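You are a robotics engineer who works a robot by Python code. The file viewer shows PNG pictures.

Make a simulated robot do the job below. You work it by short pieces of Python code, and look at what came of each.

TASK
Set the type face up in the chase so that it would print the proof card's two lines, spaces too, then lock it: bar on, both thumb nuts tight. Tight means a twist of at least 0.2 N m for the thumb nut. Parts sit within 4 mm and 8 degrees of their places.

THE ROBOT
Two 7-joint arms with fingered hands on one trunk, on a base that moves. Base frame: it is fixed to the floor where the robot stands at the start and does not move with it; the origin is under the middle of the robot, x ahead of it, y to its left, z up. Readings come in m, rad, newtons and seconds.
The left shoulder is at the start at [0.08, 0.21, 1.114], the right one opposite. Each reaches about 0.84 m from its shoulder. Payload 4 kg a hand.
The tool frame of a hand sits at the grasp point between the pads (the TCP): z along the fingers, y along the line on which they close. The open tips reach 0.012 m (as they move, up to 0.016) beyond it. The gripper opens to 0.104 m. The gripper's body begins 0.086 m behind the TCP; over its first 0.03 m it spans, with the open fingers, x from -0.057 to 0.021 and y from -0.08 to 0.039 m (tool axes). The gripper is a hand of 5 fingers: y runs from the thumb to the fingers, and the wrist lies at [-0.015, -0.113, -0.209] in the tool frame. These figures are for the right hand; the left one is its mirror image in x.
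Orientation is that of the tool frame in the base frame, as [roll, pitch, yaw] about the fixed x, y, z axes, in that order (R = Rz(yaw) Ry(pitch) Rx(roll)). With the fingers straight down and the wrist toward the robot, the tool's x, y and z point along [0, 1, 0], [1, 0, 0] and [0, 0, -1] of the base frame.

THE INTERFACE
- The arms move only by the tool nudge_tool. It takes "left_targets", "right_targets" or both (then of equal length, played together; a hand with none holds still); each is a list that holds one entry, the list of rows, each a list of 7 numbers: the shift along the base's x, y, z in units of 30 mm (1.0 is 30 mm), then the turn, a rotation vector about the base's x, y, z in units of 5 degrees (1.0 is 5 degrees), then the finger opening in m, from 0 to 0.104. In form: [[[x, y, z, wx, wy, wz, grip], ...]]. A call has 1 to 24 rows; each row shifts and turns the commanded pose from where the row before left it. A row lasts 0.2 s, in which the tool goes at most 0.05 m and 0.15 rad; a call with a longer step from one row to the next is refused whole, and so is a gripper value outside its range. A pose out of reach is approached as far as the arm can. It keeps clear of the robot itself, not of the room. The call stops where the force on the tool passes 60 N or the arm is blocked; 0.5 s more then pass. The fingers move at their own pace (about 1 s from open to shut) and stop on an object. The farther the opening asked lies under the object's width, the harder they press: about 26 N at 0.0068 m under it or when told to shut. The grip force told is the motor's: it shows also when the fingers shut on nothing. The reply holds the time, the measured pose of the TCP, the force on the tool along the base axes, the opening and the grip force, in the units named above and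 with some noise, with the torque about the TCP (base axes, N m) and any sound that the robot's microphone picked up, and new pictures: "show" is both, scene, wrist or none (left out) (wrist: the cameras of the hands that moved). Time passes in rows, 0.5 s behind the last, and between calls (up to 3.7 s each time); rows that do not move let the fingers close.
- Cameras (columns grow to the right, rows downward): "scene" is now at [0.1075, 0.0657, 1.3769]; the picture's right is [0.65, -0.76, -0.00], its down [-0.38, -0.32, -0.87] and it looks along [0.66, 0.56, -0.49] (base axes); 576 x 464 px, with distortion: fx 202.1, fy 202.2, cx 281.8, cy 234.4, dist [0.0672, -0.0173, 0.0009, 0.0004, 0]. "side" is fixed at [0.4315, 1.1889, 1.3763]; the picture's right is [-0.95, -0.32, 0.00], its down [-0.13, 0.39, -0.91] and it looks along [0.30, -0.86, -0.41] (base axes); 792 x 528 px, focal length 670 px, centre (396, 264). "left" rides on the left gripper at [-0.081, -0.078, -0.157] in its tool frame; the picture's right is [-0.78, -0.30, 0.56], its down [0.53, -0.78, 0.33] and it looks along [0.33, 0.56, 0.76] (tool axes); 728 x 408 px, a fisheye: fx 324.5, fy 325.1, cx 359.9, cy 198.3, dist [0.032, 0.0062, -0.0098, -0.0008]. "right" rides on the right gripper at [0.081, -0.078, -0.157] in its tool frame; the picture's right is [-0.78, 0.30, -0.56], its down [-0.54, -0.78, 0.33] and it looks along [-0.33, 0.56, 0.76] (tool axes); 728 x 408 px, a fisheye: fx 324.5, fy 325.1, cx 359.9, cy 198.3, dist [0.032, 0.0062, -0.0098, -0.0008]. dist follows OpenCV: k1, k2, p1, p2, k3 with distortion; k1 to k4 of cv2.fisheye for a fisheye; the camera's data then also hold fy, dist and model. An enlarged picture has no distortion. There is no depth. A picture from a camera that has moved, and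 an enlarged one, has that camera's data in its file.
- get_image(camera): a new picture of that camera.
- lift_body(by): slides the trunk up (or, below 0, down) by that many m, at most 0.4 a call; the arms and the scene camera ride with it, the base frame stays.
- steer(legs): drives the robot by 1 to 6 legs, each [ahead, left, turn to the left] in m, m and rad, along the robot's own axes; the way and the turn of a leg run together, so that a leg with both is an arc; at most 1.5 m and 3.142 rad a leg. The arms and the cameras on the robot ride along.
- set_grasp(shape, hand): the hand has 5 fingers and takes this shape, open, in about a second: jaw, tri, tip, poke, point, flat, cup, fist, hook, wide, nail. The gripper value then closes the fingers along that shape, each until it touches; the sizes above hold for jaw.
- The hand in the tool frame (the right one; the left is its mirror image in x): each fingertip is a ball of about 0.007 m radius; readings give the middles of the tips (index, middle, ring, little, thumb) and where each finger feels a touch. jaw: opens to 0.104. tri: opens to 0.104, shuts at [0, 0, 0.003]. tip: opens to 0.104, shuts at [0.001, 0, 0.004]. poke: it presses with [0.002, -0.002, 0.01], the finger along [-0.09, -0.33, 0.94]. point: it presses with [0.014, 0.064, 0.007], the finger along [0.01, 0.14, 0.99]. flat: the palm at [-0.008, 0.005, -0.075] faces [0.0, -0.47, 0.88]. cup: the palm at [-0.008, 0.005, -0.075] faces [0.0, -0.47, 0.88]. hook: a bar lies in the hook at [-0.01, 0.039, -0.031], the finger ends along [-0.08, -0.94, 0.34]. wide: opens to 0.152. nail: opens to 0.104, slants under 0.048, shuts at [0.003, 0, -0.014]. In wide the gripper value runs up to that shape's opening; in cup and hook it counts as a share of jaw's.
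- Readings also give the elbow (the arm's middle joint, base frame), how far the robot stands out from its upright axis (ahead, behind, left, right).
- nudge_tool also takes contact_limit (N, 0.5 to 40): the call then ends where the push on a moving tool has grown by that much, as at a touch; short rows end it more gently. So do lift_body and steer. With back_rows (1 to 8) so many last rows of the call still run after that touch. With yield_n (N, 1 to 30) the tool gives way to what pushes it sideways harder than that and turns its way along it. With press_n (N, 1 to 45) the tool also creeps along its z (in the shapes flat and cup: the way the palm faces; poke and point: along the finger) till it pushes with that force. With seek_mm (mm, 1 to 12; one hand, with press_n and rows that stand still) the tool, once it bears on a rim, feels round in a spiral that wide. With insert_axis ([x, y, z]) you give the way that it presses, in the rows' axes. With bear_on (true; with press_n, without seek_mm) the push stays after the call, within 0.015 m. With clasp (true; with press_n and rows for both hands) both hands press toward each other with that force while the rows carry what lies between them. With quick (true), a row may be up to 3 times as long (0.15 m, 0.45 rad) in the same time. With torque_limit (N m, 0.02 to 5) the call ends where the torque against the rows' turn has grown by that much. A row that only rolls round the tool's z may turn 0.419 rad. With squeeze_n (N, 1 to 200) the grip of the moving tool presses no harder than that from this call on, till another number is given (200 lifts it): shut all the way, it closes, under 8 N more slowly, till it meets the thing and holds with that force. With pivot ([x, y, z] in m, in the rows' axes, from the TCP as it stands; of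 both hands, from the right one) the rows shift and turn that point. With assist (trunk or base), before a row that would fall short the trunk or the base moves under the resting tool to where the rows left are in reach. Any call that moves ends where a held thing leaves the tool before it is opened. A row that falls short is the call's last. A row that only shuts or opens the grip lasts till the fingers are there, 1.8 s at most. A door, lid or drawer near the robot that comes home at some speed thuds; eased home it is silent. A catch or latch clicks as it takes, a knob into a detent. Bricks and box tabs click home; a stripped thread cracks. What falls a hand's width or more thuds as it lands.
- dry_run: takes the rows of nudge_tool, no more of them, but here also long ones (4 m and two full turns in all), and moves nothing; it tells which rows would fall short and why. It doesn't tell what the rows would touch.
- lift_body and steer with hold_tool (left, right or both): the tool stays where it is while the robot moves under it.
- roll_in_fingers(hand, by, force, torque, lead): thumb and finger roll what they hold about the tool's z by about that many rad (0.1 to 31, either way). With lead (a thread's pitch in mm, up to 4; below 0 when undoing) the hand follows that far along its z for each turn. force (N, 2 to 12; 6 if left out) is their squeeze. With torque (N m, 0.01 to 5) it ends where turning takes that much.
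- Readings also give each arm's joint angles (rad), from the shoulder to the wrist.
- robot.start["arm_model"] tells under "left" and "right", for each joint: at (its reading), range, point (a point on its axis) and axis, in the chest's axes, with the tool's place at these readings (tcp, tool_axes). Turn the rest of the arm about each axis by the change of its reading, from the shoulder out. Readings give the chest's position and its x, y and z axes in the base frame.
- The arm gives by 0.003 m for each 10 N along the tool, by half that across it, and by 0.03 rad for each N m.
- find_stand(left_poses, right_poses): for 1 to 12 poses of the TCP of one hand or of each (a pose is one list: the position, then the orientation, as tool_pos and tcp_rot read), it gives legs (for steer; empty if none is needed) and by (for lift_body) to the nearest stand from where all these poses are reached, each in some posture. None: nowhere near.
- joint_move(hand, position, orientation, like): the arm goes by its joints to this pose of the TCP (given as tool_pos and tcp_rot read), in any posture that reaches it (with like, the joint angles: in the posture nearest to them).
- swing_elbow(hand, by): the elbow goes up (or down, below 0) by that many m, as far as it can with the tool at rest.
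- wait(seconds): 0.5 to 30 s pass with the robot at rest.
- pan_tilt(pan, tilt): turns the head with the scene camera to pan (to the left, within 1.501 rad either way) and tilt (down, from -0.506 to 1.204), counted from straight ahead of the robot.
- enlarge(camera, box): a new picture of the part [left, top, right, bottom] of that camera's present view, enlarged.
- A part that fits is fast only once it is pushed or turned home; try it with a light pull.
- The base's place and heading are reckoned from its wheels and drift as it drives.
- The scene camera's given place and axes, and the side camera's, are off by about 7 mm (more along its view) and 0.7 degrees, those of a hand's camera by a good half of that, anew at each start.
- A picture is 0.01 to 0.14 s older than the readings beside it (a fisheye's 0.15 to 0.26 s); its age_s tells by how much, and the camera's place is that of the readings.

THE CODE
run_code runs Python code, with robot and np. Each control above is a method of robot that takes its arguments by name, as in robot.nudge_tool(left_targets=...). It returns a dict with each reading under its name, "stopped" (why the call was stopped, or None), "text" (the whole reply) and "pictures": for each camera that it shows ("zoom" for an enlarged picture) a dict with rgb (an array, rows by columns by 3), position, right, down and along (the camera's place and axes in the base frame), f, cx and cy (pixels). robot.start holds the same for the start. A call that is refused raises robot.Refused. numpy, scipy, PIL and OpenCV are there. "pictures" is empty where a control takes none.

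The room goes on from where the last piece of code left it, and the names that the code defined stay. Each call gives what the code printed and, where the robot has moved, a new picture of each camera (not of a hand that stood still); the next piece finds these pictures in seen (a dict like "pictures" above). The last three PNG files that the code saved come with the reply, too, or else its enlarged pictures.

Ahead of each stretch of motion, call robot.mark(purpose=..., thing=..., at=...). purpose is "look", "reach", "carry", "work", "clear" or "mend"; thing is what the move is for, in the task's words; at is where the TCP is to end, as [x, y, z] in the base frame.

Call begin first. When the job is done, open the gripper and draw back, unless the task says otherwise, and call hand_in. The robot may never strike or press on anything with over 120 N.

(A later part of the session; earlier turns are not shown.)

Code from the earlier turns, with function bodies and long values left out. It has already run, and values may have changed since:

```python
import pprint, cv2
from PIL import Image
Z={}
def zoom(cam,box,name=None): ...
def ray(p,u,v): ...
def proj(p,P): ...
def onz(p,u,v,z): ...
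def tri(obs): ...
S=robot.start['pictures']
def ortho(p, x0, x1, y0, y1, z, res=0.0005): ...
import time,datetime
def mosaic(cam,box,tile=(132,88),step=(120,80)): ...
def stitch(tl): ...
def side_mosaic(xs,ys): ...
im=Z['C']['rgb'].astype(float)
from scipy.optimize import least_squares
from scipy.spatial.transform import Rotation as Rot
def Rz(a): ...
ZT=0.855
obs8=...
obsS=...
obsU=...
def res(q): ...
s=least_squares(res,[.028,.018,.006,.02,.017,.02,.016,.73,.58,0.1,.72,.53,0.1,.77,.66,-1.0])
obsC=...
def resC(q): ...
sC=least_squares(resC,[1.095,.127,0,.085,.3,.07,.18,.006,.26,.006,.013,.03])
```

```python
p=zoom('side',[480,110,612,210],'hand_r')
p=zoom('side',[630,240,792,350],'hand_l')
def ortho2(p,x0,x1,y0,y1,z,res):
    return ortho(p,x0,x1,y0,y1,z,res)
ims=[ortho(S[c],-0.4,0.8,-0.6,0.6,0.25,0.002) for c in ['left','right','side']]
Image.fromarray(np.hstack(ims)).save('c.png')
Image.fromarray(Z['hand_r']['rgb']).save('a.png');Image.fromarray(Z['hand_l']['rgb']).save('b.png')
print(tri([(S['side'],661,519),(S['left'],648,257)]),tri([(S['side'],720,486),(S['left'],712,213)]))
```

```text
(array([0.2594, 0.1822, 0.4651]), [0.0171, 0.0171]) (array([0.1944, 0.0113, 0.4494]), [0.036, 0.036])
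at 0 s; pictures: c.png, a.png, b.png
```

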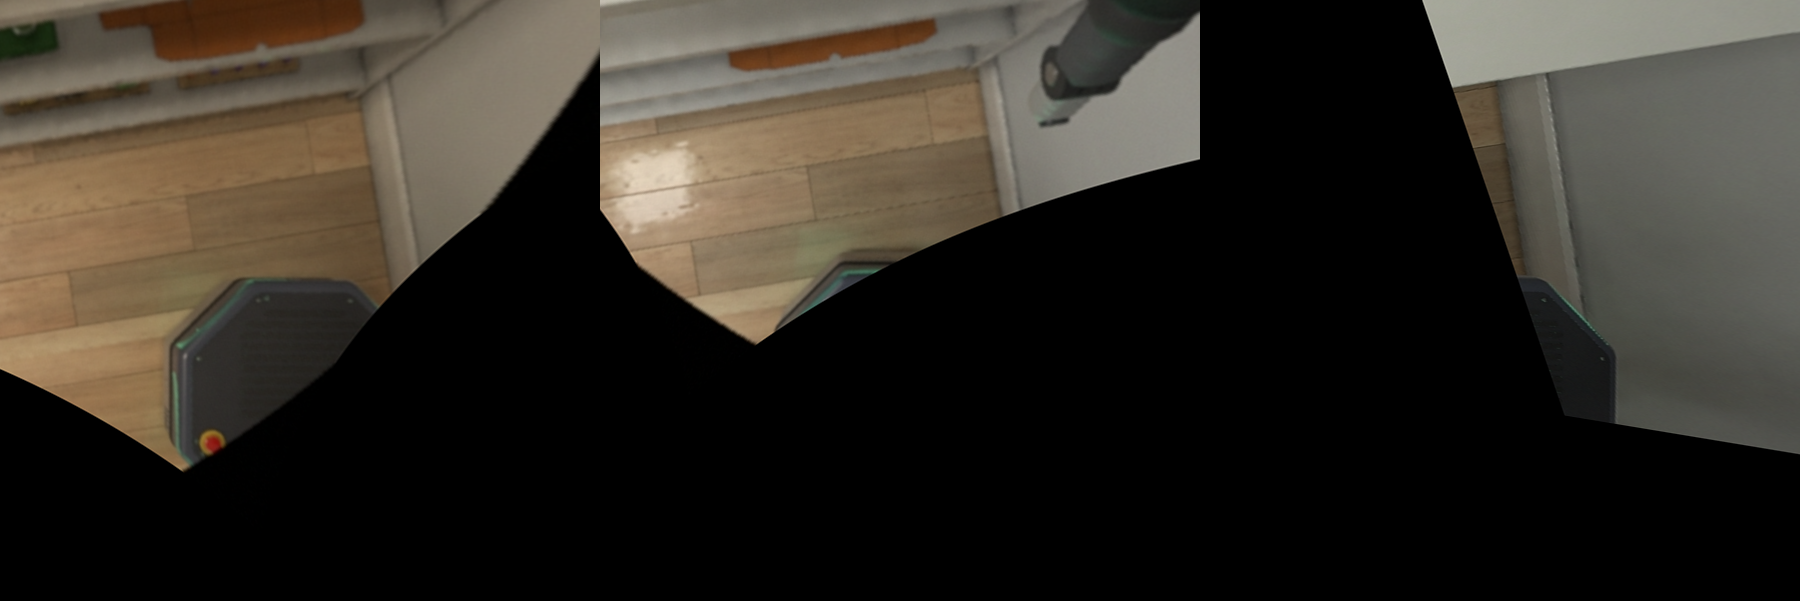

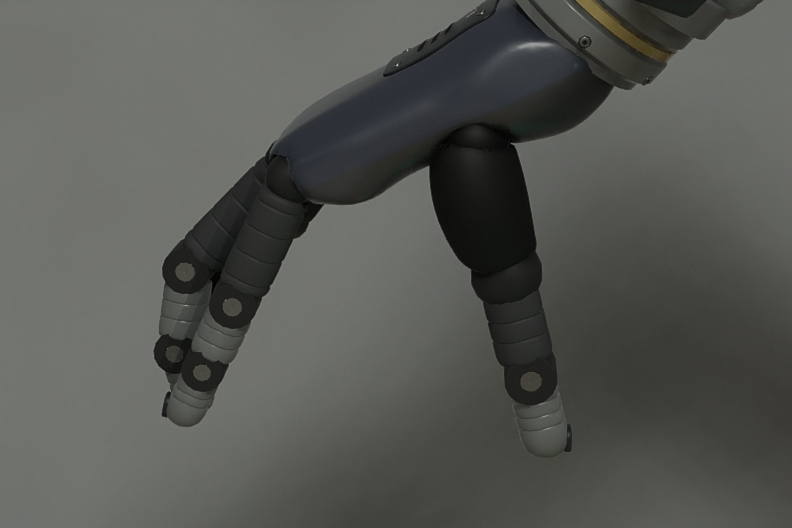

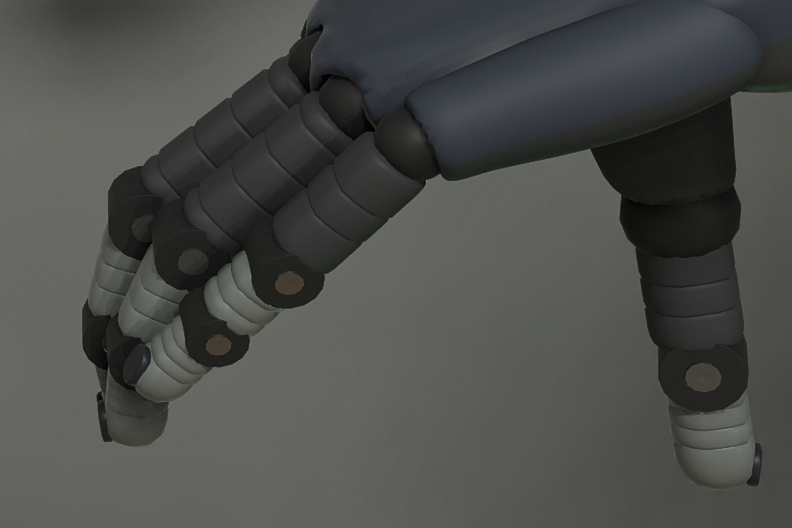

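```python
o=ortho(Z['S'],0.62,0.98,0.35,0.73,0.877,0.00025)
Image.fromarray(np.clip(o.astype(float)*1.4,0,255).astype(np.uint8)).save('a.png');print(o.shape)
```

```text
(1440, 1520, 3)
at 0 s; pictures: a.png
```

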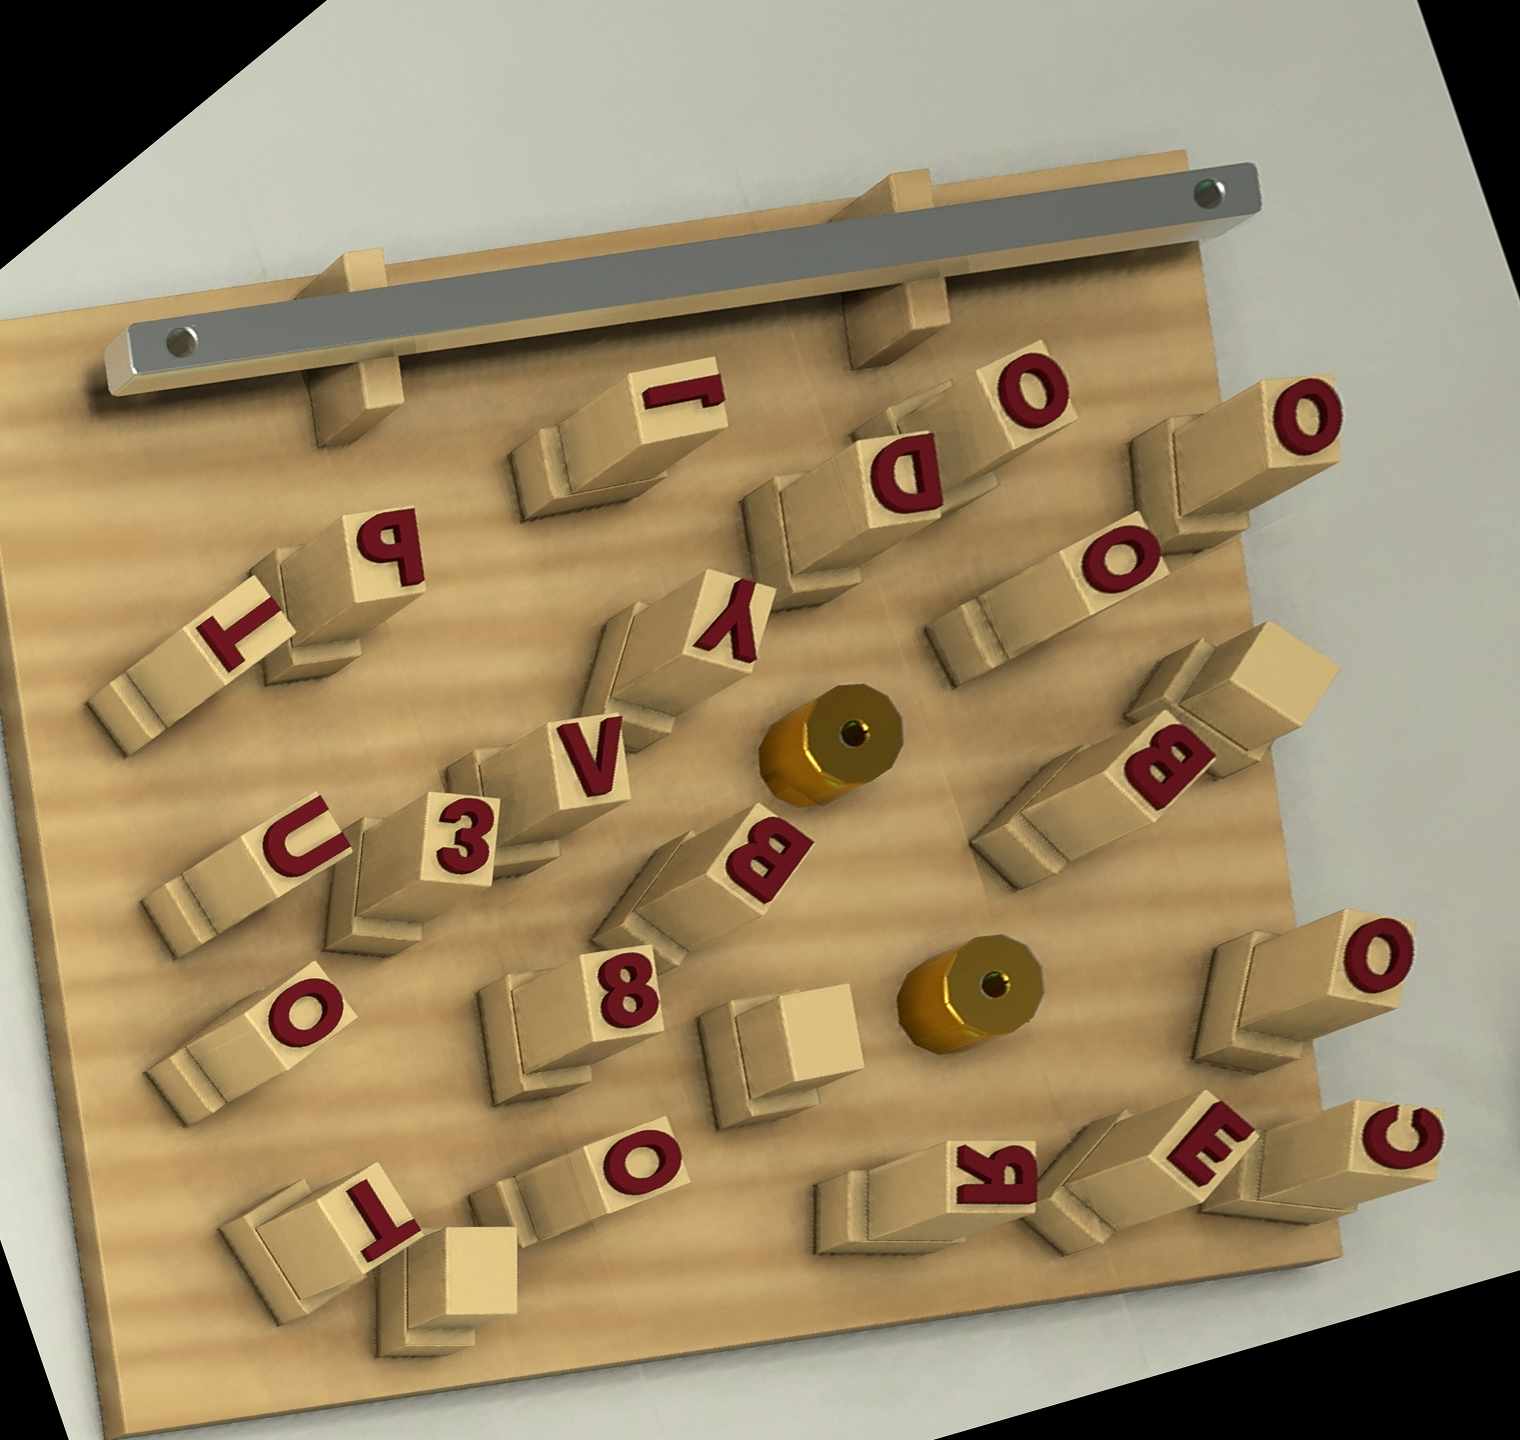

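```python
AM=robot.start['arm_model']
def fk(side,q,full=False):
    m=AM[side];R=np.eye(3);t=np.zeros(3);ax=[];pt=[]
    for i in range(7):
        a=np.array(m['axis'][i]);a=a/np.linalg.norm(a);p=np.array(m['point'][i])
        ax.append(R@a);pt.append(R@p+t)
        Ri=Rot.from_rotvec(a*(q[i]-m['at'][i])).as_matrix()
        t=t+R@(p-Ri@p);R=R@Ri
    T=np.array(m['tool_axes']).T
    u,_,vt=np.linalg.svd(T);T=u@vt
    if full: return R@np.array(m['tcp'])+t,R@T,np.array(ax),np.array(pt)
    return R@np.array(m['tcp'])+t,R@T
def Rdown(yaw): # tool y along yaw
    return Rz(yaw)@np.array([[0,1,0],[1,0,0],[0,0,-1.]])
def px2w(u,v): return np.array([0.98-v*0.00025,0.73-u*0.00025])
PIECES={'1':(677,402,-81),'T1':(240,637,126),'Y':(730,622,160),'U':(297,843,-58),'3':(461,838,175),'B1':(763,860,-35),'B2':(1163,768,-41),'T2':(377,1218,-147),'R':(992,1177,-90),'E':(1204,1149,-41),'C':(1398,1140,-97),
'O1':(1028,394,25),'O2':(1301,421,5),'O3':(1116,564,-64),'O4':(302,1016,-56),'O5':(638,1166,-72),'O6':(1374,960,-13),'S1':(1273,676,-34),'S2':(820,1030,10),'S3':(481,1270,0),'P':(385,555,9),'V':(588,760,9),'D':(898,480,9),'8':(622,992,9)}
P0={}
for k,(u,v,a) in PIECES.items():
    xy=px2w(u,v)
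    if k[0]=='S':
        o=np.array(Z['S']['position']);d=np.r_[xy,0.877]-o;xy=(o+d*(0.871-o[2])/d[2])[:2]
    P0[k]=np.r_[xy,np.radians(a)]
for k in P0: print(k,P0[k][:2],round(np.degrees(P0[k][2])))
# zero pose
for s_ in ['left']:
    p,R,ax,pt=fk(s_,np.zeros(7),True);print(p,R,ax,pt,sep='\n')
def ik(side,p,R,q0,it=100,w=None):
    q=np.array(q0,float);lo,hi=np.array(AM[side]['range']).T
    for _ in range(it):
        pp,RR,ax,pt=fk(side,q,True)
        e=np.r_[p-pp,0.2*Rot.from_matrix(R@RR.T).as_rotvec()]
        J=np.vstack([np.cross(ax,pp-pt).T,0.2*ax.T])
        Ji=J.T@np.linalg.inv(J@J.T+1e-5*np.eye(6))
        g=-(np.clip(q-(hi-0.35),0,None)+np.clip(q-(lo+0.35),None,0))*0.5; g[3]=0
        dq=Ji@e+(np.eye(7)-Ji@J)@g
        n=np.abs(dq).max()
        if n>0.2:dq*=0.2/n
        q=np.clip(q+dq,lo+0.02,hi-0.02)
        if n<1e-3:break
    return q,np.linalg.norm(e)
```

```text
1 [0.8795 0.5607] -81
T1 [0.8207 0.67  ] 126
Y [0.8245 0.5475] 160
U [0.7692 0.6557] -58
3 [0.7705 0.6148] 175
B1 [0.765  0.5393] -35
B2 [0.788  0.4392] -41
T2 [0.6755 0.6358] -147
R [0.6857 0.482 ] -90
E [0.6927 0.429 ] -41
C [0.695  0.3805] -97
O1 [0.8815 0.473 ] 25
O2 [0.8748 0.4047] 5
O3 [0.839 0.451] -64
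O4 [0.726  0.6545] -56
O5 [0.6885 0.5705] -72
O6 [0.74   0.3865] -13
S1 [0.8156 0.4024] -34
S2 [0.726 0.517] 10
S3 [0.6653 0.6028] 0
P [0.8412 0.6338] 9
V [0.79  0.583] 9
D [0.86   0.5055] 9
8 [0.732  0.5745] 9
[ 0.0441  0.1946 -0.8348]
[[ 0.0001  0.8    -0.6   ]
 [ 1.      0.0008  0.0013]
 [ 0.0016 -0.6    -0.8   ]]
[[-0.0022 -0.0017  1.    ]
 [ 0.     -1.     -0.0017]
 [-0.0023 -0.0016  1.    ]
 [-0.     -1.     -0.0016]
 [-0.0022 -0.0016  1.    ]
 [-0.0001 -1.     -0.0016]
 [-0.0023 -0.0015  1.    ]]
[[ 0.0774  0.208   0.0706]
 [ 0.0776  0.2082  0.0006]
 [ 0.0778  0.2083 -0.0894]
 [ 0.0582  0.2087 -0.2994]
 [ 0.0785  0.2089 -0.3954]
 [ 0.0789  0.2092 -0.5994]
 [ 0.0791  0.2094 -0.6694]]
at 0 s; pictures: none, as the robot has not moved
```

```python
TA=np.radians(9.2);NU=np.array([np.cos(TA),np.sin(TA)]);NV=np.array([-np.sin(TA),np.cos(TA)])
print('edge u',np.array([0.6728,-0.2687])@NU,np.array([0.5186,0.6766])@NU)
def stand(u,v,hd,zc):
    xy=u*NU+v*NV;return np.r_[xy,zc],Rz(TA+np.radians(hd))
def sim(side,st,q,A,B,n=12):
    c,Rc=st;worst=0
    for t in np.linspace(0,1,n+1)[1:]:
        X=np.array(A)*(1-t)+np.array(B)*t
        q,e=ik(side,Rc.T@(X[:3]-c),Rc.T@Rdown(X[3]),q,it=30);worst=max(worst,e)
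    return q,worst,e
def scan(st,verbose=False):
    c,Rc=st
    A=[1.08,0.12,0.90,0.01]
    q0,e=ik('left',Rc.T@(np.array(A[:3])-c),Rc.T@Rdown(A[3]),[0.5,1.3,0.8,0.9,0,-1,0],it=200)
    bad=[]
    T={k:[*P0[k][:2],0.873,P0[k][2]] for k in P0 if k not in 'PVD8'}
    T.update({'farR':[1.118,0.041,0.875,0.01],'farL':[1.116,0.205,0.875,0.01],'nutR':[1.1,-0.008,0.885,-0.3],'nutL':[1.097,0.254,0.885,0.0],'bar':[0.915,0.56,0.875,0.16]})
    for k,B in T.items():
        ok=False
        for alt in ([0] if abs(B[3])<2 else [0,-np.sign(B[3])*2*np.pi]):
            BB=list(B);BB[3]+=alt
            q,w,e=sim('left',st,q0,A,BB)
            if verbose: print(k,round(np.degrees(BB[3])),np.round(q,2),round(w,4),round(e,4))
            ok|=w<0.002
        if not ok: bad.append(k)
    return bad
t0=time.time()
print(scan(stand(0.32,0.07,-45,1.17),True),time.time()-t0)
```

```text
edge u 0.6211852040083102 0.620104478659147
1 -81 [ 1.6   1.34 -1.04  0.31  1.56 -1.83 -2.06] 0.0002 0.0
T1 126 [ 0.98  1.04  0.81  0.97 -1.28 -1.52  1.15] 0.0001 0.0001
T1 -234 [ 1.75  1.78 -2.31  1.1   1.54 -1.36 -2.98] 0.2316 0.2316
Y 160 [ 0.65  1.3   1.43  0.98 -1.9  -1.67  1.78] 0.0 0.0
Y -200 [ 1.59  1.64 -2.08  1.01  1.69 -1.79 -2.98] 0.1083 0.1083
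U -58 [ 1.77  1.17  0.02  0.48  0.55 -1.99 -2.02] 0.0052 0.0
3 175 [ 0.92  1.36  1.53  0.84 -2.   -1.69  1.91] 0.0001 0.0
3 -185 [ 1.72  1.63 -2.12  0.88  1.75 -1.8  -2.98] 0.1108 0.1108
B1 -35 [ 1.7   0.65  0.03  1.42  0.71 -1.99 -1.36] 0.0212 0.0212
B2 -41 [ 1.66  0.49 -0.17  1.68  0.83 -1.99 -1.16] 0.0108 0.0108
T2 -147 [ 1.85  1.67 -2.24  0.84  2.09 -1.8  -2.98] 0.0453 0.0453
T2 213 [ 1.24  1.56  1.99  0.82 -2.32 -1.73  2.37] 0.0001 0.0
R -90 [ 1.85  0.7  -0.68  1.55  1.28 -1.99 -1.76] 0.1731 0.1731
E -41 [ 1.75  0.35  0.03  1.92  0.84 -1.99 -1.3 ] 0.0921 0.0921
C -97 [ 1.85  0.57 -0.84  1.81  1.35 -1.99 -1.55] 0.1429 0.1429
O1 25 [ 0.6   0.59  0.83  1.75 -0.18 -1.54 -0.47] 0.0 0.0
O2 5 [ 0.52  0.5   0.83  1.85  0.02 -1.67 -0.66] 0.0 0.0
O3 -64 [ 1.73  0.78 -0.52  1.3   1.09 -1.95 -1.39] 0.0 0.0
O4 -56 [ 1.82  1.08  0.08  0.67  0.51 -1.99 -2.02] 0.034 0.034
O5 -72 [ 1.85  0.83 -0.34  1.18  0.96 -1.99 -1.9 ] 0.1267 0.1267
O6 -13 [ 1.09  0.14  0.47  2.16  0.56 -1.94 -0.87] 0.0 0.0
S1 -34 [ 1.59  0.43 -0.24  1.78  0.77 -1.9  -0.96] 0.0 0.0
S2 10 [ 1.32  0.35  0.53  1.93  0.39 -1.87 -0.86] 0.0 0.0
S3 0 [ 1.63  0.61  0.56  1.6   0.38 -1.99 -1.3 ] 0.0173 0.0173
farR 1 [ 0.13  1.11  0.45  0.65 -0.56 -1.09  0.26] 0.0001 0.0
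farL 1 [ 0.34  1.    0.54  0.91 -0.37 -1.18 -0.15] 0.0001 0.0001
nutR -17 [ 0.09  1.12  0.45  0.69 -0.37 -1.1  -0.06] 0.0001 0.0
nutL 0 [ 0.4   0.96  0.57  1.04 -0.3  -1.26 -0.29] 0.0001 0.0001
bar 9 [ 0.96  0.85  0.77  1.32 -0.07 -1.54 -0.89] 0.0 0.0
['U', 'B1', 'B2', 'R', 'E', 'C', 'O4', 'O5', 'S3'] 4.4516754150390625
at 0 s; pictures: none, as the robot has not moved
```

```python
def Ry(a): c,s=np.cos(a),np.sin(a); return np.array([[c,0,s],[0,1,0],[-s,0,c]])
K={}
for s_ in ['left','right']:
    p,R,ax,pt=fk(s_,np.zeros(7),True);K[s_]=dict(S=pt[1],W=pt[5],p=p,R=R,ax=ax,E=pt[3]);print(s_,np.round(ax,2).tolist(),p-pt[5])
def aik(side,p,R,q3s):
    # ideal analytic model, returns arrays of joint sets (normal shoulder branch)
    k=K[side];sg=np.sign([k['ax'][0][2],-k['ax'][1][1],k['ax'][2][2],-k['ax'][3][1],k['ax'][4][2],-k['ax'][5][1],k['ax'][6][2]])
    W=p-R@k['R'].T@(k['p']-k['W']);d=W-k['S'];D=np.linalg.norm(d);l=np.hypot(.3,.02)
    if D>2*l-0.002: return np.zeros((0,7)),D
    q4=2*np.arccos(D/2/l)+2*np.arctan2(.02,.3)*OFFS
    e=np.array([-.02,0,-.3]);w=e+Ry(-q4)@np.array([.02,0,-.3])
    out=[]
    for q3 in q3s:
        w3=Rz(q3)@w;rho=np.hypot(w3[0],w3[2])
        if abs(d[2])>rho: continue
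        x=np.sqrt(rho**2-d[2]**2)
        q2=np.arctan2(x,-d[2])-np.arctan2(w3[0],-w3[2]);q1=np.arctan2(d[1],d[0])-np.arctan2(w3[1],x)
        M=(Rz(q1)@Ry(-q2)@Rz(q3)@Ry(-q4)).T@R@k['R'].T
        b=np.arccos(np.clip(M[2,2],-1,1));a=np.arctan2(M[1,2],M[0,2]);c=np.arctan2(M[2,1],-M[2,0])
        out.append(np.array([q1,q2,q3,q4,a,-b,c])*sg)
    return np.array(out).reshape(-1,7),D
OFFS=-1
for OFFS in [1,-1]:
    qs,D=aik('right',*fk('right',AM['right']['at']),[0.492,-0.492]);print(OFFS,qs,D)
print(AM['right']['at'])
```

```text
left [[-0.0, -0.0, 1.0], [0.0, -1.0, -0.0], [-0.0, -0.0, 1.0], [-0.0, -1.0, -0.0], [-0.0, -0.0, 1.0], [-0.0, -1.0, -0.0], [-0.0, -0.0, 1.0]] [-0.0347 -0.0146 -0.2354]
right [[0.0, 0.0, -1.0], [-0.0, -1.0, -0.0], [0.0, 0.0, -1.0], [-0.0, -1.0, -0.0], [0.0, 0.0, -1.0], [0.0, -1.0, -0.0], [0.0, 0.0, -1.0]] [-0.0348  0.0154 -0.2354]
1 [[-0.2025  1.1407 -0.492   1.5889  0.138  -2.0888  0.6617]
 [-0.9198  1.1407  0.492   1.5889 -0.8103 -1.8655 -0.0064]] 0.44894475263979927
-1 [[-0.2573  1.2273 -0.492   1.3226  0.1357 -1.9215  0.6598]
 [-0.8649  1.2273  0.492   1.3226 -0.7845 -1.7344  0.1003]] 0.44894475263979927
[-0.25761, 1.22435, -0.49201, 1.32296, 0.13474, -1.91899, 0.65904]
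at 0 s; pictures: none, as the robot has not moved
```

```python
OFFS=-1
LO,HI=np.array(AM['left']['range']).T
Q3=np.arange(-2.5,2.51,0.1)
def targets(flip=0):
    T={k:[*P0[k][:2],0.873,P0[k][2]+flip*np.pi*(k[0] not in 'OS')] for k in P0 if k not in ['P','V','D','8']}
    T.update({'farR':[1.118,0.041,0.875,0.01],'farL':[1.116,0.205,0.875,0.01],'nearL':[1.08,0.205,0.875,0.01],'nutR':[1.1,-0.008,0.885,-0.3],'nutL':[1.097,0.254,0.885,0.0],'bar':[0.915,0.56,0.875,0.16]})
    return T
def feas(side,st,B,m=0.08):
    c,Rc=st
    qs,D=aik(side,Rc.T@(np.array(B[:3])-c),Rc.T@Rdown(B[3]),Q3)
    if len(qs)==0: return qs,D,qs
    mg=np.minimum(qs-LO,HI-qs);mg[:,3]=9
    mg=mg.min(1)
    return qs[mg>m],D,mg
def rng(v):
    if len(v)==0: return '-'
    s=np.split(v,np.where(np.diff(v)>0.15)[0]+1);return ' '.join('%.1f..%.1f'%(a[0],a[-1]) for a in s)
def report(side,st,flip=0):
    for k,B in targets(flip).items():
        qs,D,mg=feas(side,st,B)
        print('%6s %5d D %.3f'%(k,np.degrees(B[3]),D),rng(qs[:,2]),'| q7',rng(np.sort(qs[:,6])) if len(qs) else '', 'best',np.round(mg.max(),2) if len(mg) else '')
print('left');report('left',stand(0.32,0.07,-45,1.20))
print('right');report('right',stand(0.32,0.27,45,1.20))
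```

```text
left
     1   -81 D 0.592 -2.2..2.4 | q7 -2.4..-2.1 best 0.3
    T1   126 D 0.519 -2.4..-1.9 -1.3..2.2 | q7 1.2..1.9 2.1..2.1 best 0.85
     Y   160 D 0.517 -2.4..-1.8 0.9..2.3 | q7 1.8..2.1 2.7..2.8 best 0.54
     U   -58 D 0.578 0.0..0.1 1.0..2.4 | q7 -2.4..-2.3 -2.1..-2.1 best 0.27
     3   175 D 0.537 -2.4..-1.8 0.9..2.3 | q7 1.9..2.2 2.7..2.7 best 0.48
    B1   -35 D 0.435 1.7..2.4 | q7 -2.5..-2.4 best 0.43
    B2   -41 D 0.378 1.8..2.4 | q7 -2.7..-2.4 best 0.4
    T2  -147 D 0.541 1.4..2.4 | q7 2.3..2.5 best 0.37
     R   -90 D 0.427 - | q7  best 0.07
     E   -41 D 0.322 2.0..2.1 | q7 -2.9..-2.9 best 0.12
     C   -97 D 0.361 1.9..2.2 | q7 2.9..2.9 best 0.13
    O1    25 D 0.363 -0.7..2.4 | q7 -1.8..0.1 best 0.82
    O2     5 D 0.339 -2.4..-2.4 -0.7..2.4 | q7 -2.1..-0.2 1.5..1.5 best 0.67
    O3   -64 D 0.460 -0.6..-0.5 1.7..2.4 | q7 -2.6..-2.5 -1.5..-1.4 best 0.37
    O4   -56 D 0.558 1.6..2.4 | q7 -2.5..-2.5 best 0.28
    O5   -72 D 0.489 - | q7  best 0.07
    O6   -13 D 0.261 -0.2..1.4 1.9..2.4 | q7 -2.7..-2.3 -2.1..-2.1 -1.1..-0.9 best 0.4
    S1   -34 D 0.356 -0.4..0.2 1.7..2.4 | q7 -2.6..-2.1 -1.1..-1.0 best 0.47
    S2    10 D 0.318 0.0..2.4 | q7 -2.4..-0.8 best 0.5
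    S3     0 D 0.397 1.6..2.4 | q7 -2.5..-2.1 best 0.47
  farR     0 D 0.561 -2.4..2.4 | q7 0.1..1.0 best 1.03
  farL     0 D 0.527 -2.4..2.4 | q7 -0.6..0.8 best 1.01
 nearL     0 D 0.492 -2.4..2.4 | q7 -0.9..1.0 best 0.99
  nutR   -17 D 0.556 -2.4..2.4 | q7 -0.4..0.6 best 1.02
  nutL     0 D 0.506 -2.4..2.4 | q7 -0.9..0.7 best 0.98
   bar     9 D 0.457 -0.6..2.4 | q7 -1.8..-0.4 best 0.75
right
     1   -81 D 0.559 2.3..-2.4 | q7 2.0..2.2 2.6..2.6 best 0.44
    T1   126 D 0.539 2.4..-2.2 | q7 -2.1..-1.3 best 0.81
     Y   160 D 0.533 2.4..-2.3 | q7 -2.7..-2.7 -2.1..-1.8 best 0.52
     U   -58 D 0.542 2.2..-2.4 | q7 1.8..2.0 2.6..2.6 best 0.51
     3   175 D 0.549 2.4..-2.3 | q7 -2.7..-2.6 -2.2..-1.9 best 0.46
    B1   -35 D 0.396 2.2..-2.4 | q7 1.1..1.5 2.5..2.7 best 0.87
    B2   -41 D 0.340 2.3..-2.4 | q7 0.9..1.2 1.4..1.4 2.6..2.8 best 0.87
    T2  -147 D 0.542 -1.4..-2.4 | q7 -2.5..-2.3 best 0.36
     R   -90 D 0.402 2.4..-2.2 | q7 -2.9..-2.8 1.9..2.3 best 0.57
     E   -41 D 0.284 2.4..1.4 | q7 1.0..1.3 1.5..1.5 1.7..1.7 best 0.59
     C   -97 D 0.335 2.4..-2.4 | q7 -2.9..-2.8 1.6..2.2 best 0.64
    O1    25 D 0.353 2.4..-2.4 | q7 -1.8..1.8 best 0.87
    O2     5 D 0.322 2.4..-2.4 | q7 -1.7..-1.7 -1.5..-1.5 -1.3..-1.3 -1.2..-1.2 -1.0..2.1 best 0.87
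    O3   -64 D 0.424 2.2..-2.4 | q7 1.3..1.7 2.6..2.7 best 0.79
    O4   -56 D 0.523 2.3..-2.4 | q7 1.8..2.1 2.7..2.7 best 0.53
    O5   -72 D 0.458 2.4..1.2 | q7 1.8..2.3 best 0.56
    O6   -13 D 0.228 2.4..-2.4 | q7 -1.4..-1.4 -0.9..-0.9 -0.6..-0.6 -0.3..-0.3 -0.1..-0.1 0.2..0.2 0.6..1.1 2.1..2.1 2.3..2.3 2.5..2.7 best 0.57
    S1   -34 D 0.320 2.3..-2.4 | q7 0.5..1.1 2.2..2.6 best 0.87
    S2    10 D 0.285 2.4..-2.4 | q7 -1.5..-1.5 -1.0..-1.0 -0.7..-0.7 -0.5..-0.5 -0.3..1.2 1.4..1.4 1.6..1.6 1.8..1.8 1.9..2.5 best 0.67
    S3     0 D 0.357 2.3..-2.4 | q7 0.7..1.2 2.2..2.6 best 0.57
  farR     0 D 0.576 2.4..-2.4 | q7 -0.9..-0.3 best 0.73
  farL     0 D 0.530 2.4..-2.4 | q7 -0.9..0.5 best 0.99
 nearL     0 D 0.495 2.4..-2.4 | q7 -1.1..0.7 best 0.97
  nutR   -17 D 0.564 2.4..-2.4 | q7 -0.7..0.2 best 0.75
  nutL     0 D 0.505 2.4..-2.4 | q7 -0.9..0.8 best 0.98
   bar     9 D 0.431 2.4..-2.4 | q7 -0.4..1.8 best 1.01
at 0 s; pictures: none, as the robot has not moved
```

```python
def rng(v):
    if len(v)==0: return '-'
    v=np.sort(v)
    s=np.split(v,np.where(np.diff(v)>0.15)[0]+1);return ' '.join('%.1f..%.1f'%(a[0],a[-1]) for a in s)
st=stand(0.32,0.27,45,1.20)
report('right',st)
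def rows_between(A,B,g=0.04,n=None):
    A=np.array(A,float);B=np.array(B,float);d=B-A
    if n is None: n=max(1,int(np.ceil(max(np.linalg.norm(d[:3])/0.049,abs(d[3])/0.145))))
    return [[*(d[:3]/n/0.03),0,0,np.degrees(d[3]/n)/5,g]]*n
def emu(st,B):
    c,Rc=st;a=np.arctan2(Rc[1,0],Rc[0,0])
    return np.r_[Rc.T@(np.array(B[:3])-c)+np.array(robot.start['chest position']),B[3]-a]
cur=np.array([0.5643,0.0375,1.0122,0.0])
A=emu(st,[1.08,0.12,0.92,0.01])
T=targets()
r=robot.dry_run(right_targets=[rows_between(cur,A,n=2)+rows_between(A,emu(st,T['C']),n=6)])
print(r)
```

```text
1   -81 D 0.559 -2.4..-1.7 0.7..2.3 | q7 2.0..2.2 2.6..2.6 best 0.44
    T1   126 D 0.539 -2.2..2.4 | q7 -2.1..-1.3 best 0.81
     Y   160 D 0.533 -2.3..-0.8 1.8..2.4 | q7 -2.7..-2.7 -2.1..-1.8 best 0.52
     U   -58 D 0.542 -2.4..-1.7 0.6..2.2 | q7 1.8..2.0 2.6..2.6 best 0.51
     3   175 D 0.549 -2.3..-0.8 1.7..2.4 | q7 -2.7..-2.6 -2.2..-1.9 best 0.46
    B1   -35 D 0.396 -2.4..-1.8 0.5..2.2 | q7 1.1..1.5 2.5..2.7 best 0.87
    B2   -41 D 0.340 -2.4..-1.9 0.5..2.3 | q7 0.9..1.2 1.4..1.4 2.6..2.8 best 0.87
    T2  -147 D 0.542 -2.4..-1.4 | q7 -2.5..-2.3 best 0.36
     R   -90 D 0.402 -2.2..-1.9 1.5..2.4 | q7 -2.9..-2.8 1.9..2.3 best 0.57
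     E   -41 D 0.284 1.4..2.4 | q7 1.0..1.3 1.5..1.5 1.7..1.7 best 0.59
     C   -97 D 0.335 -2.4..-1.9 1.5..2.4 | q7 -2.9..-2.8 1.6..2.2 best 0.64
    O1    25 D 0.353 -2.4..2.4 | q7 -1.8..1.8 best 0.87
    O2     5 D 0.322 -2.4..2.4 | q7 -1.7..-1.7 -1.5..-1.5 -1.3..-1.3 -1.2..-1.2 -1.0..2.1 best 0.87
    O3   -64 D 0.424 -2.4..-1.8 0.7..2.2 | q7 1.3..1.7 2.6..2.7 best 0.79
    O4   -56 D 0.523 -2.4..-1.8 0.8..2.3 | q7 1.8..2.1 2.7..2.7 best 0.53
    O5   -72 D 0.458 1.2..2.4 | q7 1.8..2.3 best 0.56
    O6   -13 D 0.228 -2.4..-2.0 -1.2..1.2 1.9..2.4 | q7 -1.4..-1.4 -0.9..-0.9 -0.6..-0.6 -0.3..-0.3 -0.1..-0.1 0.2..0.2 0.6..1.1 2.1..2.1 2.3..2.3 2.5..2.7 best 0.57
    S1   -34 D 0.320 -2.4..-1.8 -0.3..2.3 | q7 0.5..1.1 2.2..2.6 best 0.87
    S2    10 D 0.285 -2.4..2.4 | q7 -1.5..-1.5 -1.0..-1.0 -0.7..-0.7 -0.5..-0.5 -0.3..1.2 1.4..1.4 1.6..1.6 1.8..1.8 1.9..2.5 best 0.67
    S3     0 D 0.357 -2.4..-1.7 -0.2..2.3 | q7 0.7..1.2 2.2..2.6 best 0.57
  farR     0 D 0.576 -2.4..2.4 | q7 -0.9..-0.3 best 0.73
  farL     0 D 0.530 -2.4..2.4 | q7 -0.9..0.5 best 0.99
 nearL     0 D 0.495 -2.4..2.4 | q7 -1.1..0.7 best 0.97
  nutR   -17 D 0.564 -2.4..2.4 | q7 -0.7..0.2 best 0.75
  nutL     0 D 0.505 -2.4..2.4 | q7 -0.9..0.8 best 0.98
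   bar     9 D 0.431 -2.4..2.4 | q7 -0.4..1.8 best 1.01
{'stopped': None, 'text': 'every row is in reach\nright fingertips at the last pose, as now bent (base frame): [[0.252, -0.337, 0.784], [0.243, -0.322, 0.783], [0.234, -0.307, 0.787], [0.229, -0.293, 0.806], [0.351, -0.275, 0.785]]', 'every row is in reach': '', 'right fingertips at the last pose, as now bent (base frame)': [[0.252, -0.337, 0.784], [0.243, -0.322, 0.783], [0.234, -0.307, 0.787], [0.229, -0.293, 0.806], [0.351, -0.275, 0.785]], 'pictures': {}}
at 0 s; pictures: scene, side
```

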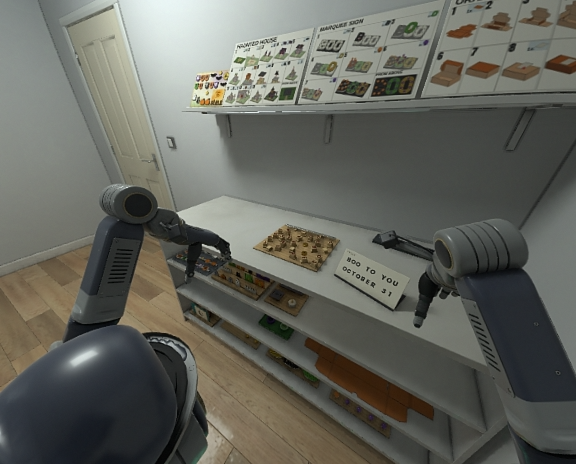

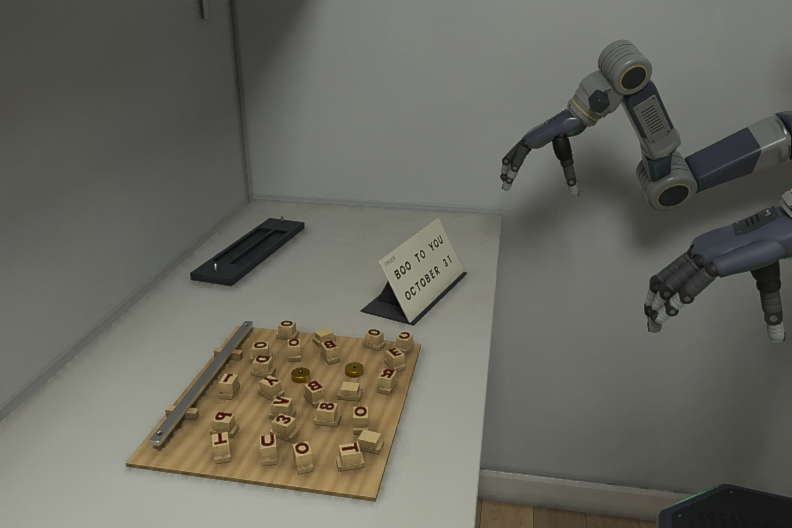

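```python
def test(st,T,names=None,zh=0.93,verbose=True):
    out={}
    A=emu(st,[1.08,0.12,zh,0.01])
    for k,B in T.items():
        if names and k not in names: continue
        res_=[]
        for alt in ([0] if abs(B[3])<2.2 else [0,-np.sign(B[3])*2*np.pi]):
            Bl=emu(st,[B[0],B[1],B[2],B[3]+alt]);Bh=Bl.copy();Bh[2]+=zh-B[2]
            rows=rows_between(cur,A,n=2)+rows_between(A,Bh,n=8)+rows_between(Bh,Bl,n=1)+rows_between(Bl,Bh,n=1)+rows_between(Bh,A,n=8)
            try: t=robot.dry_run(right_targets=[rows])['text'].split('\nright finger')[0]
            except robot.Refused as e: t='REF '+str(e)
            res_.append((round(np.degrees(B[3]+alt)),t[:260]))
        out[k]=res_
        if verbose: print(k,res_)
    return out
t0=time.time();o=test(st,T);print(time.time()-t0)
```

```text
1 [(-81, 'every row is in reach')]
T1 [(126, 'every row is in reach')]
Y [(160, 'every row is in reach'), (-200, 'right hand would fall short: row 9, 10, 11, 12, 13, 14 (row 9: joint 6, 7 at its end (1 is at the shoulder); short by 0.027 m and 0.192 rad; another posture of the arm reaches the last pose; with assist the robot looks for a place from which the rows are in re')]
U [(-58, 'every row is in reach')]
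3 [(175, 'every row is in reach'), (-185, 'right hand would fall short: row 9, 10, 11, 12, 13 (row 9: joint 6, 7 at its end (1 is at the shoulder); short by 0.022 m and 0.122 rad; another posture of the arm reaches the last pose; with assist the robot looks for a place from which the rows are in reach)')]
B1 [(-35, 'every row is in reach')]
B2 [(-41, 'every row is in reach')]
T2 [(-147, 'right hand would fall short: row 10, 11, 12 (row 10: joint 6, 7 at its end (1 is at the shoulder); short by 0.026 m and 0.105 rad; another posture of the arm reaches the last pose; with assist the robot looks for a place from which the rows are in reach)'), (213, 'every row is in reach')]
R [(-90, 'every row is in reach')]
E [(-41, 'every row is in reach')]
C [(-97, 'every row is in reach')]
O1 [(25, 'every row is in reach')]
O2 [(5, 'every row is in reach')]
O3 [(-64, 'every row is in reach')]
O4 [(-56, 'every row is in reach')]
O5 [(-72, 'every row is in reach')]
O6 [(-13, 'every row is in reach')]
S1 [(-34, 'every row is in reach')]
S2 [(10, 'every row is in reach')]
S3 [(0, 'every row is in reach')]
farR [(1, 'every row is in reach')]
farL [(1, 'every row is in reach')]
nearL [(1, 'every row is in reach')]
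nutR [(-17, 'every row is in reach')]
nutL [(0, 'every row is in reach')]
bar [(9, 'every row is in reach')]
11.0354745388031
at 0 s; pictures: scene, side
```

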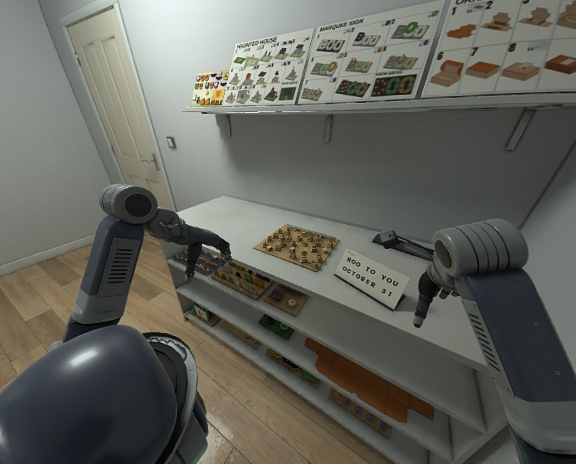

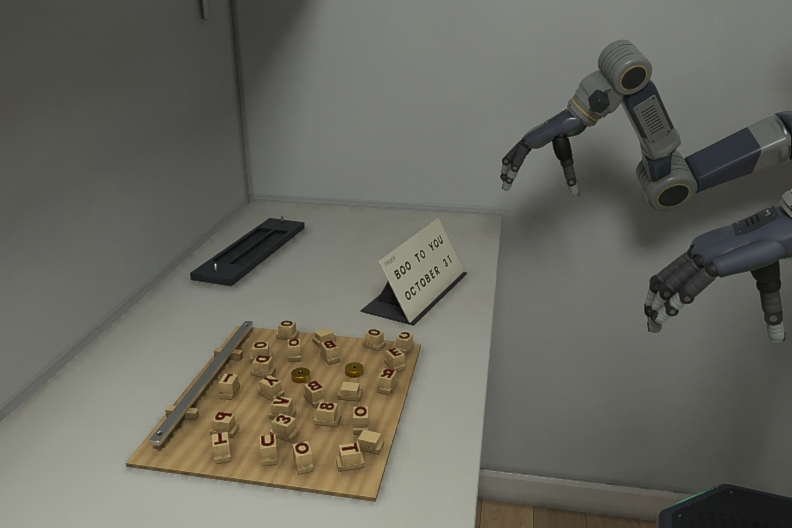

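```python
st=stand(0.32,0.26,45,1.23)
o=test(st,T,verbose=False)
print({k:[(a,t[:40]) for a,t in v] for k,v in o.items() if not any(t.startswith('every') for a,t in v)})
print(st[0],np.degrees(np.arctan2(st[1][1,0],st[1][0,0])))
robot.mark(purpose='reach',thing='type on the tray',at=[0.57,0.79,1.13])
r=robot.lift_body(by=0.115)
print(r['stopped'],r['chest position'])
r=robot.steer(legs=[[0.25,0.27,0.952]])
print(r['text'])
```

```text
{}
[0.2743 0.3078 1.23  ] 54.2
None [0.0023, 0.002, 1.228]
t: 4.9
left_tool_pos: [-0.1282, 0.8693, 1.1398]
left_tcp_rot: [-3.14, 0.0, 2.539]
left_wrist_force: [-0.1, -1.0, -0.1]
left_moment: [0.03, 0.03, 0.0]
left_gripper_width: 0.1037
left_gripper_force: 0.0
left_shape: jaw
left_fingertips: [[-0.0062, 0.0582, 0.0034], [0.0109, 0.0593, 0.0037], [0.0285, 0.0597, -0.0004], [0.0432, 0.0565, -0.0194], [0.0002, -0.0588, 0.0015]]
left_joint angles: [-1.477, -1.162, 2.559, 1.813, 1.372, -1.936, -0.161]
left_elbow: [-0.2711, 0.6415, 1.0922]
right_tool_pos: [0.3839, 0.821, 1.1282]
right_tcp_rot: [3.141, 0.001, 2.539]
right_wrist_force: [0.0, -0.1, 0.3]
right_moment: [0.02, -0.03, -0.01]
right_gripper_width: 0.1035
right_gripper_force: 0.1
right_shape: jaw
right_fingertips: [[0.0055, 0.0576, 0.0034], [-0.0115, 0.0591, 0.0037], [-0.0284, 0.0585, 0.0014], [-0.0431, 0.0568, -0.0189], [0.0, -0.0588, 0.0022]]
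right_joint angles: [-0.255, 1.225, -0.494, 1.325, 0.138, -1.923, 0.66]
right_elbow: [0.4181, 0.5374, 1.1082]
trunk travel left (down, up): [-0.603, 0.237]
robot x, y, heading: [0.0993, 0.3285, 0.964]
stands out: [0.64, 0.27, 0.55, 0.288]
chest position: [0.0962, 0.3367, 1.2273]
chest axes: [[0.566, 0.8244, -0.0014], [-0.8244, 0.566, -0.0004], [0.0005, 0.0014, 1.0]]
head pan, tilt: [0.705, 0.515]
at 5 s; pictures: scene, right, left, side
```

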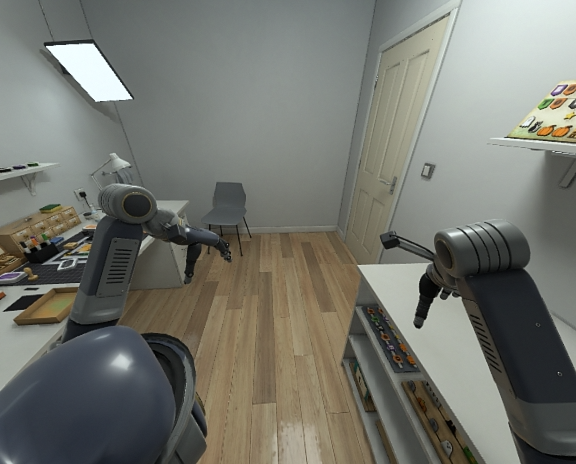

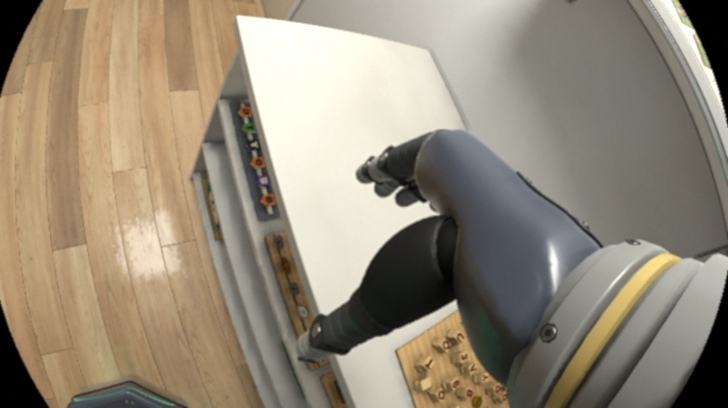

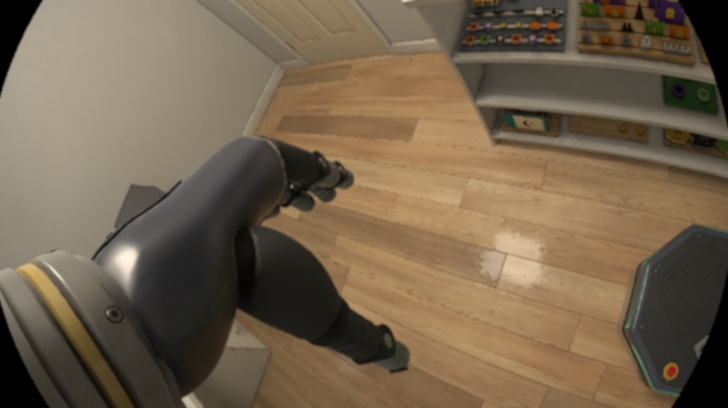

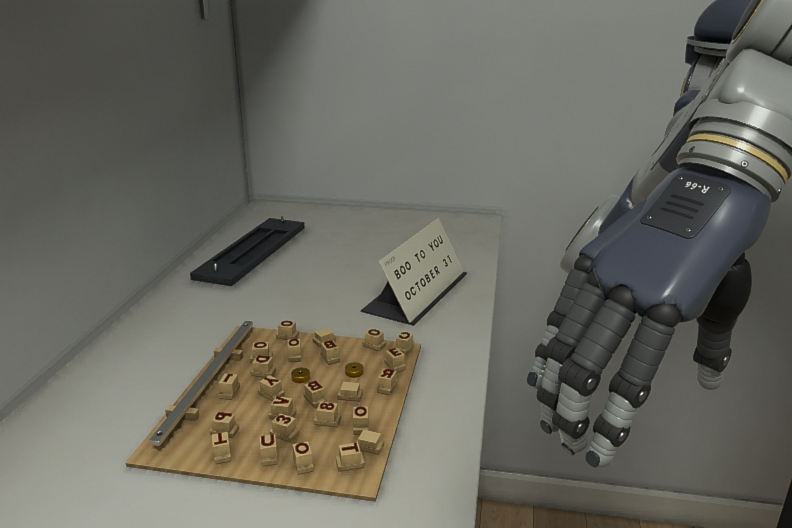

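```python
p=seen['right']
for uv,z in [((236,16),0.85),((283,215),0.85),((349,400),0.85),((396,349),0.855)]:
    X=onz(p,*uv,z);print(uv,X,X[:2]@NU,X[:2]@NV)
for uv in [(493,143),(600,156),(690,180)]:
    X=onz(seen['left'],*uv,0.0);print(uv,X,X[:2]@NU)
print(tri([(seen['side'],597,456),(p,367,174)]), r['right_tool_pos']+Rot.from_euler('xyz',r['right_tcp_rot']).as_matrix()@r['right_fingertips'][0])
```

```text
(236, 16) [0.3994 1.3318 0.85  ] 0.6071881025482009 1.2508394107070864
(283, 215) [0.4611 0.9278 0.85  ] 0.6035173846757081 0.8421098465549919
(349, 400) [0.5126 0.6359 0.85  ] 0.6076462273577699 0.5457741812614568
(396, 349) [0.6159 0.6895 0.855 ] 0.718234358954727 0.5821777638302599
(493, 143) [0.452  1.3207 0.    ] 0.6573371871043837
(600, 156) [0.5419 0.8516 0.    ] 0.6710558004607158
(690, 180) [0.5802 0.4554 0.    ] 0.6455257015947222
(array([0.4165, 0.8752, 1.1222]), [0.0065, 0.0065]) [0.412  0.8716 1.1248]
at 5 s; pictures: none, as the robot has not moved
```

```python
robot.mark(purpose='reach',thing='type on the tray',at=[0.54,0.81,1.13])
r=robot.steer(legs=[[0.080,-0.139,-0.01]])
print(r['stopped'],r['robot x, y, heading'])
r=robot.pan_tilt(pan=-0.95,tilt=0.72)
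r=robot.set_grasp(shape='tip',hand='right')
print(r['text'])
```

```text
None [0.2508, 0.3218, 0.959]
t: 9.9
left_tool_pos: [0.0312, 0.8593, 1.1383]
left_tcp_rot: [-3.138, 0.005, 2.531]
left_wrist_force: [-0.3, -1.7, -0.1]
left_moment: [0.0, 0.01, 0.02]
left_gripper_width: 0.1037
left_gripper_force: 0.1
left_shape: jaw
left_fingertips: [[-0.0062, 0.0582, 0.0034], [0.0109, 0.0593, 0.0037], [0.0285, 0.0597, -0.0004], [0.0432, 0.0565, -0.0194], [0.0002, -0.0588, 0.0015]]
left_joint angles: [-1.478, -1.162, 2.559, 1.81, 1.37, -1.934, -0.162]
left_elbow: [-0.1145, 0.6302, 1.0953]
right_tool_pos: [0.5449, 0.8039, 1.1259]
right_tcp_rot: [-3.139, 0.001, 2.531]
right_wrist_force: [0.0, -0.1, 0.0]
right_moment: [-0.02, 0.01, 0.0]
right_gripper_width: 0.1034
right_gripper_force: 0.1
right_shape: tip
right_fingertips: [[-0.0007, 0.0572, 0.0026], [-0.0087, -0.0025, -0.0433], [-0.0247, -0.0072, -0.051], [-0.0377, -0.0079, -0.0561], [0.0, -0.0588, 0.0022]]
right_joint angles: [-0.255, 1.225, -0.494, 1.325, 0.136, -1.922, 0.66]
right_elbow: [0.5733, 0.5184, 1.1073]
trunk travel left (down, up): [-0.603, 0.237]
robot x, y, heading: [0.2507, 0.3218, 0.959]
stands out: [0.632, 0.27, 0.552, 0.287]
chest position: [0.2529, 0.3227, 1.2268]
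chest axes: [[0.5737, 0.819, -0.0021], [-0.819, 0.5737, -0.0017], [-0.0001, 0.0027, 1.0]]
head pan, tilt: [-0.949, 0.721]
at 10 s; pictures: scene, right, left, side
```

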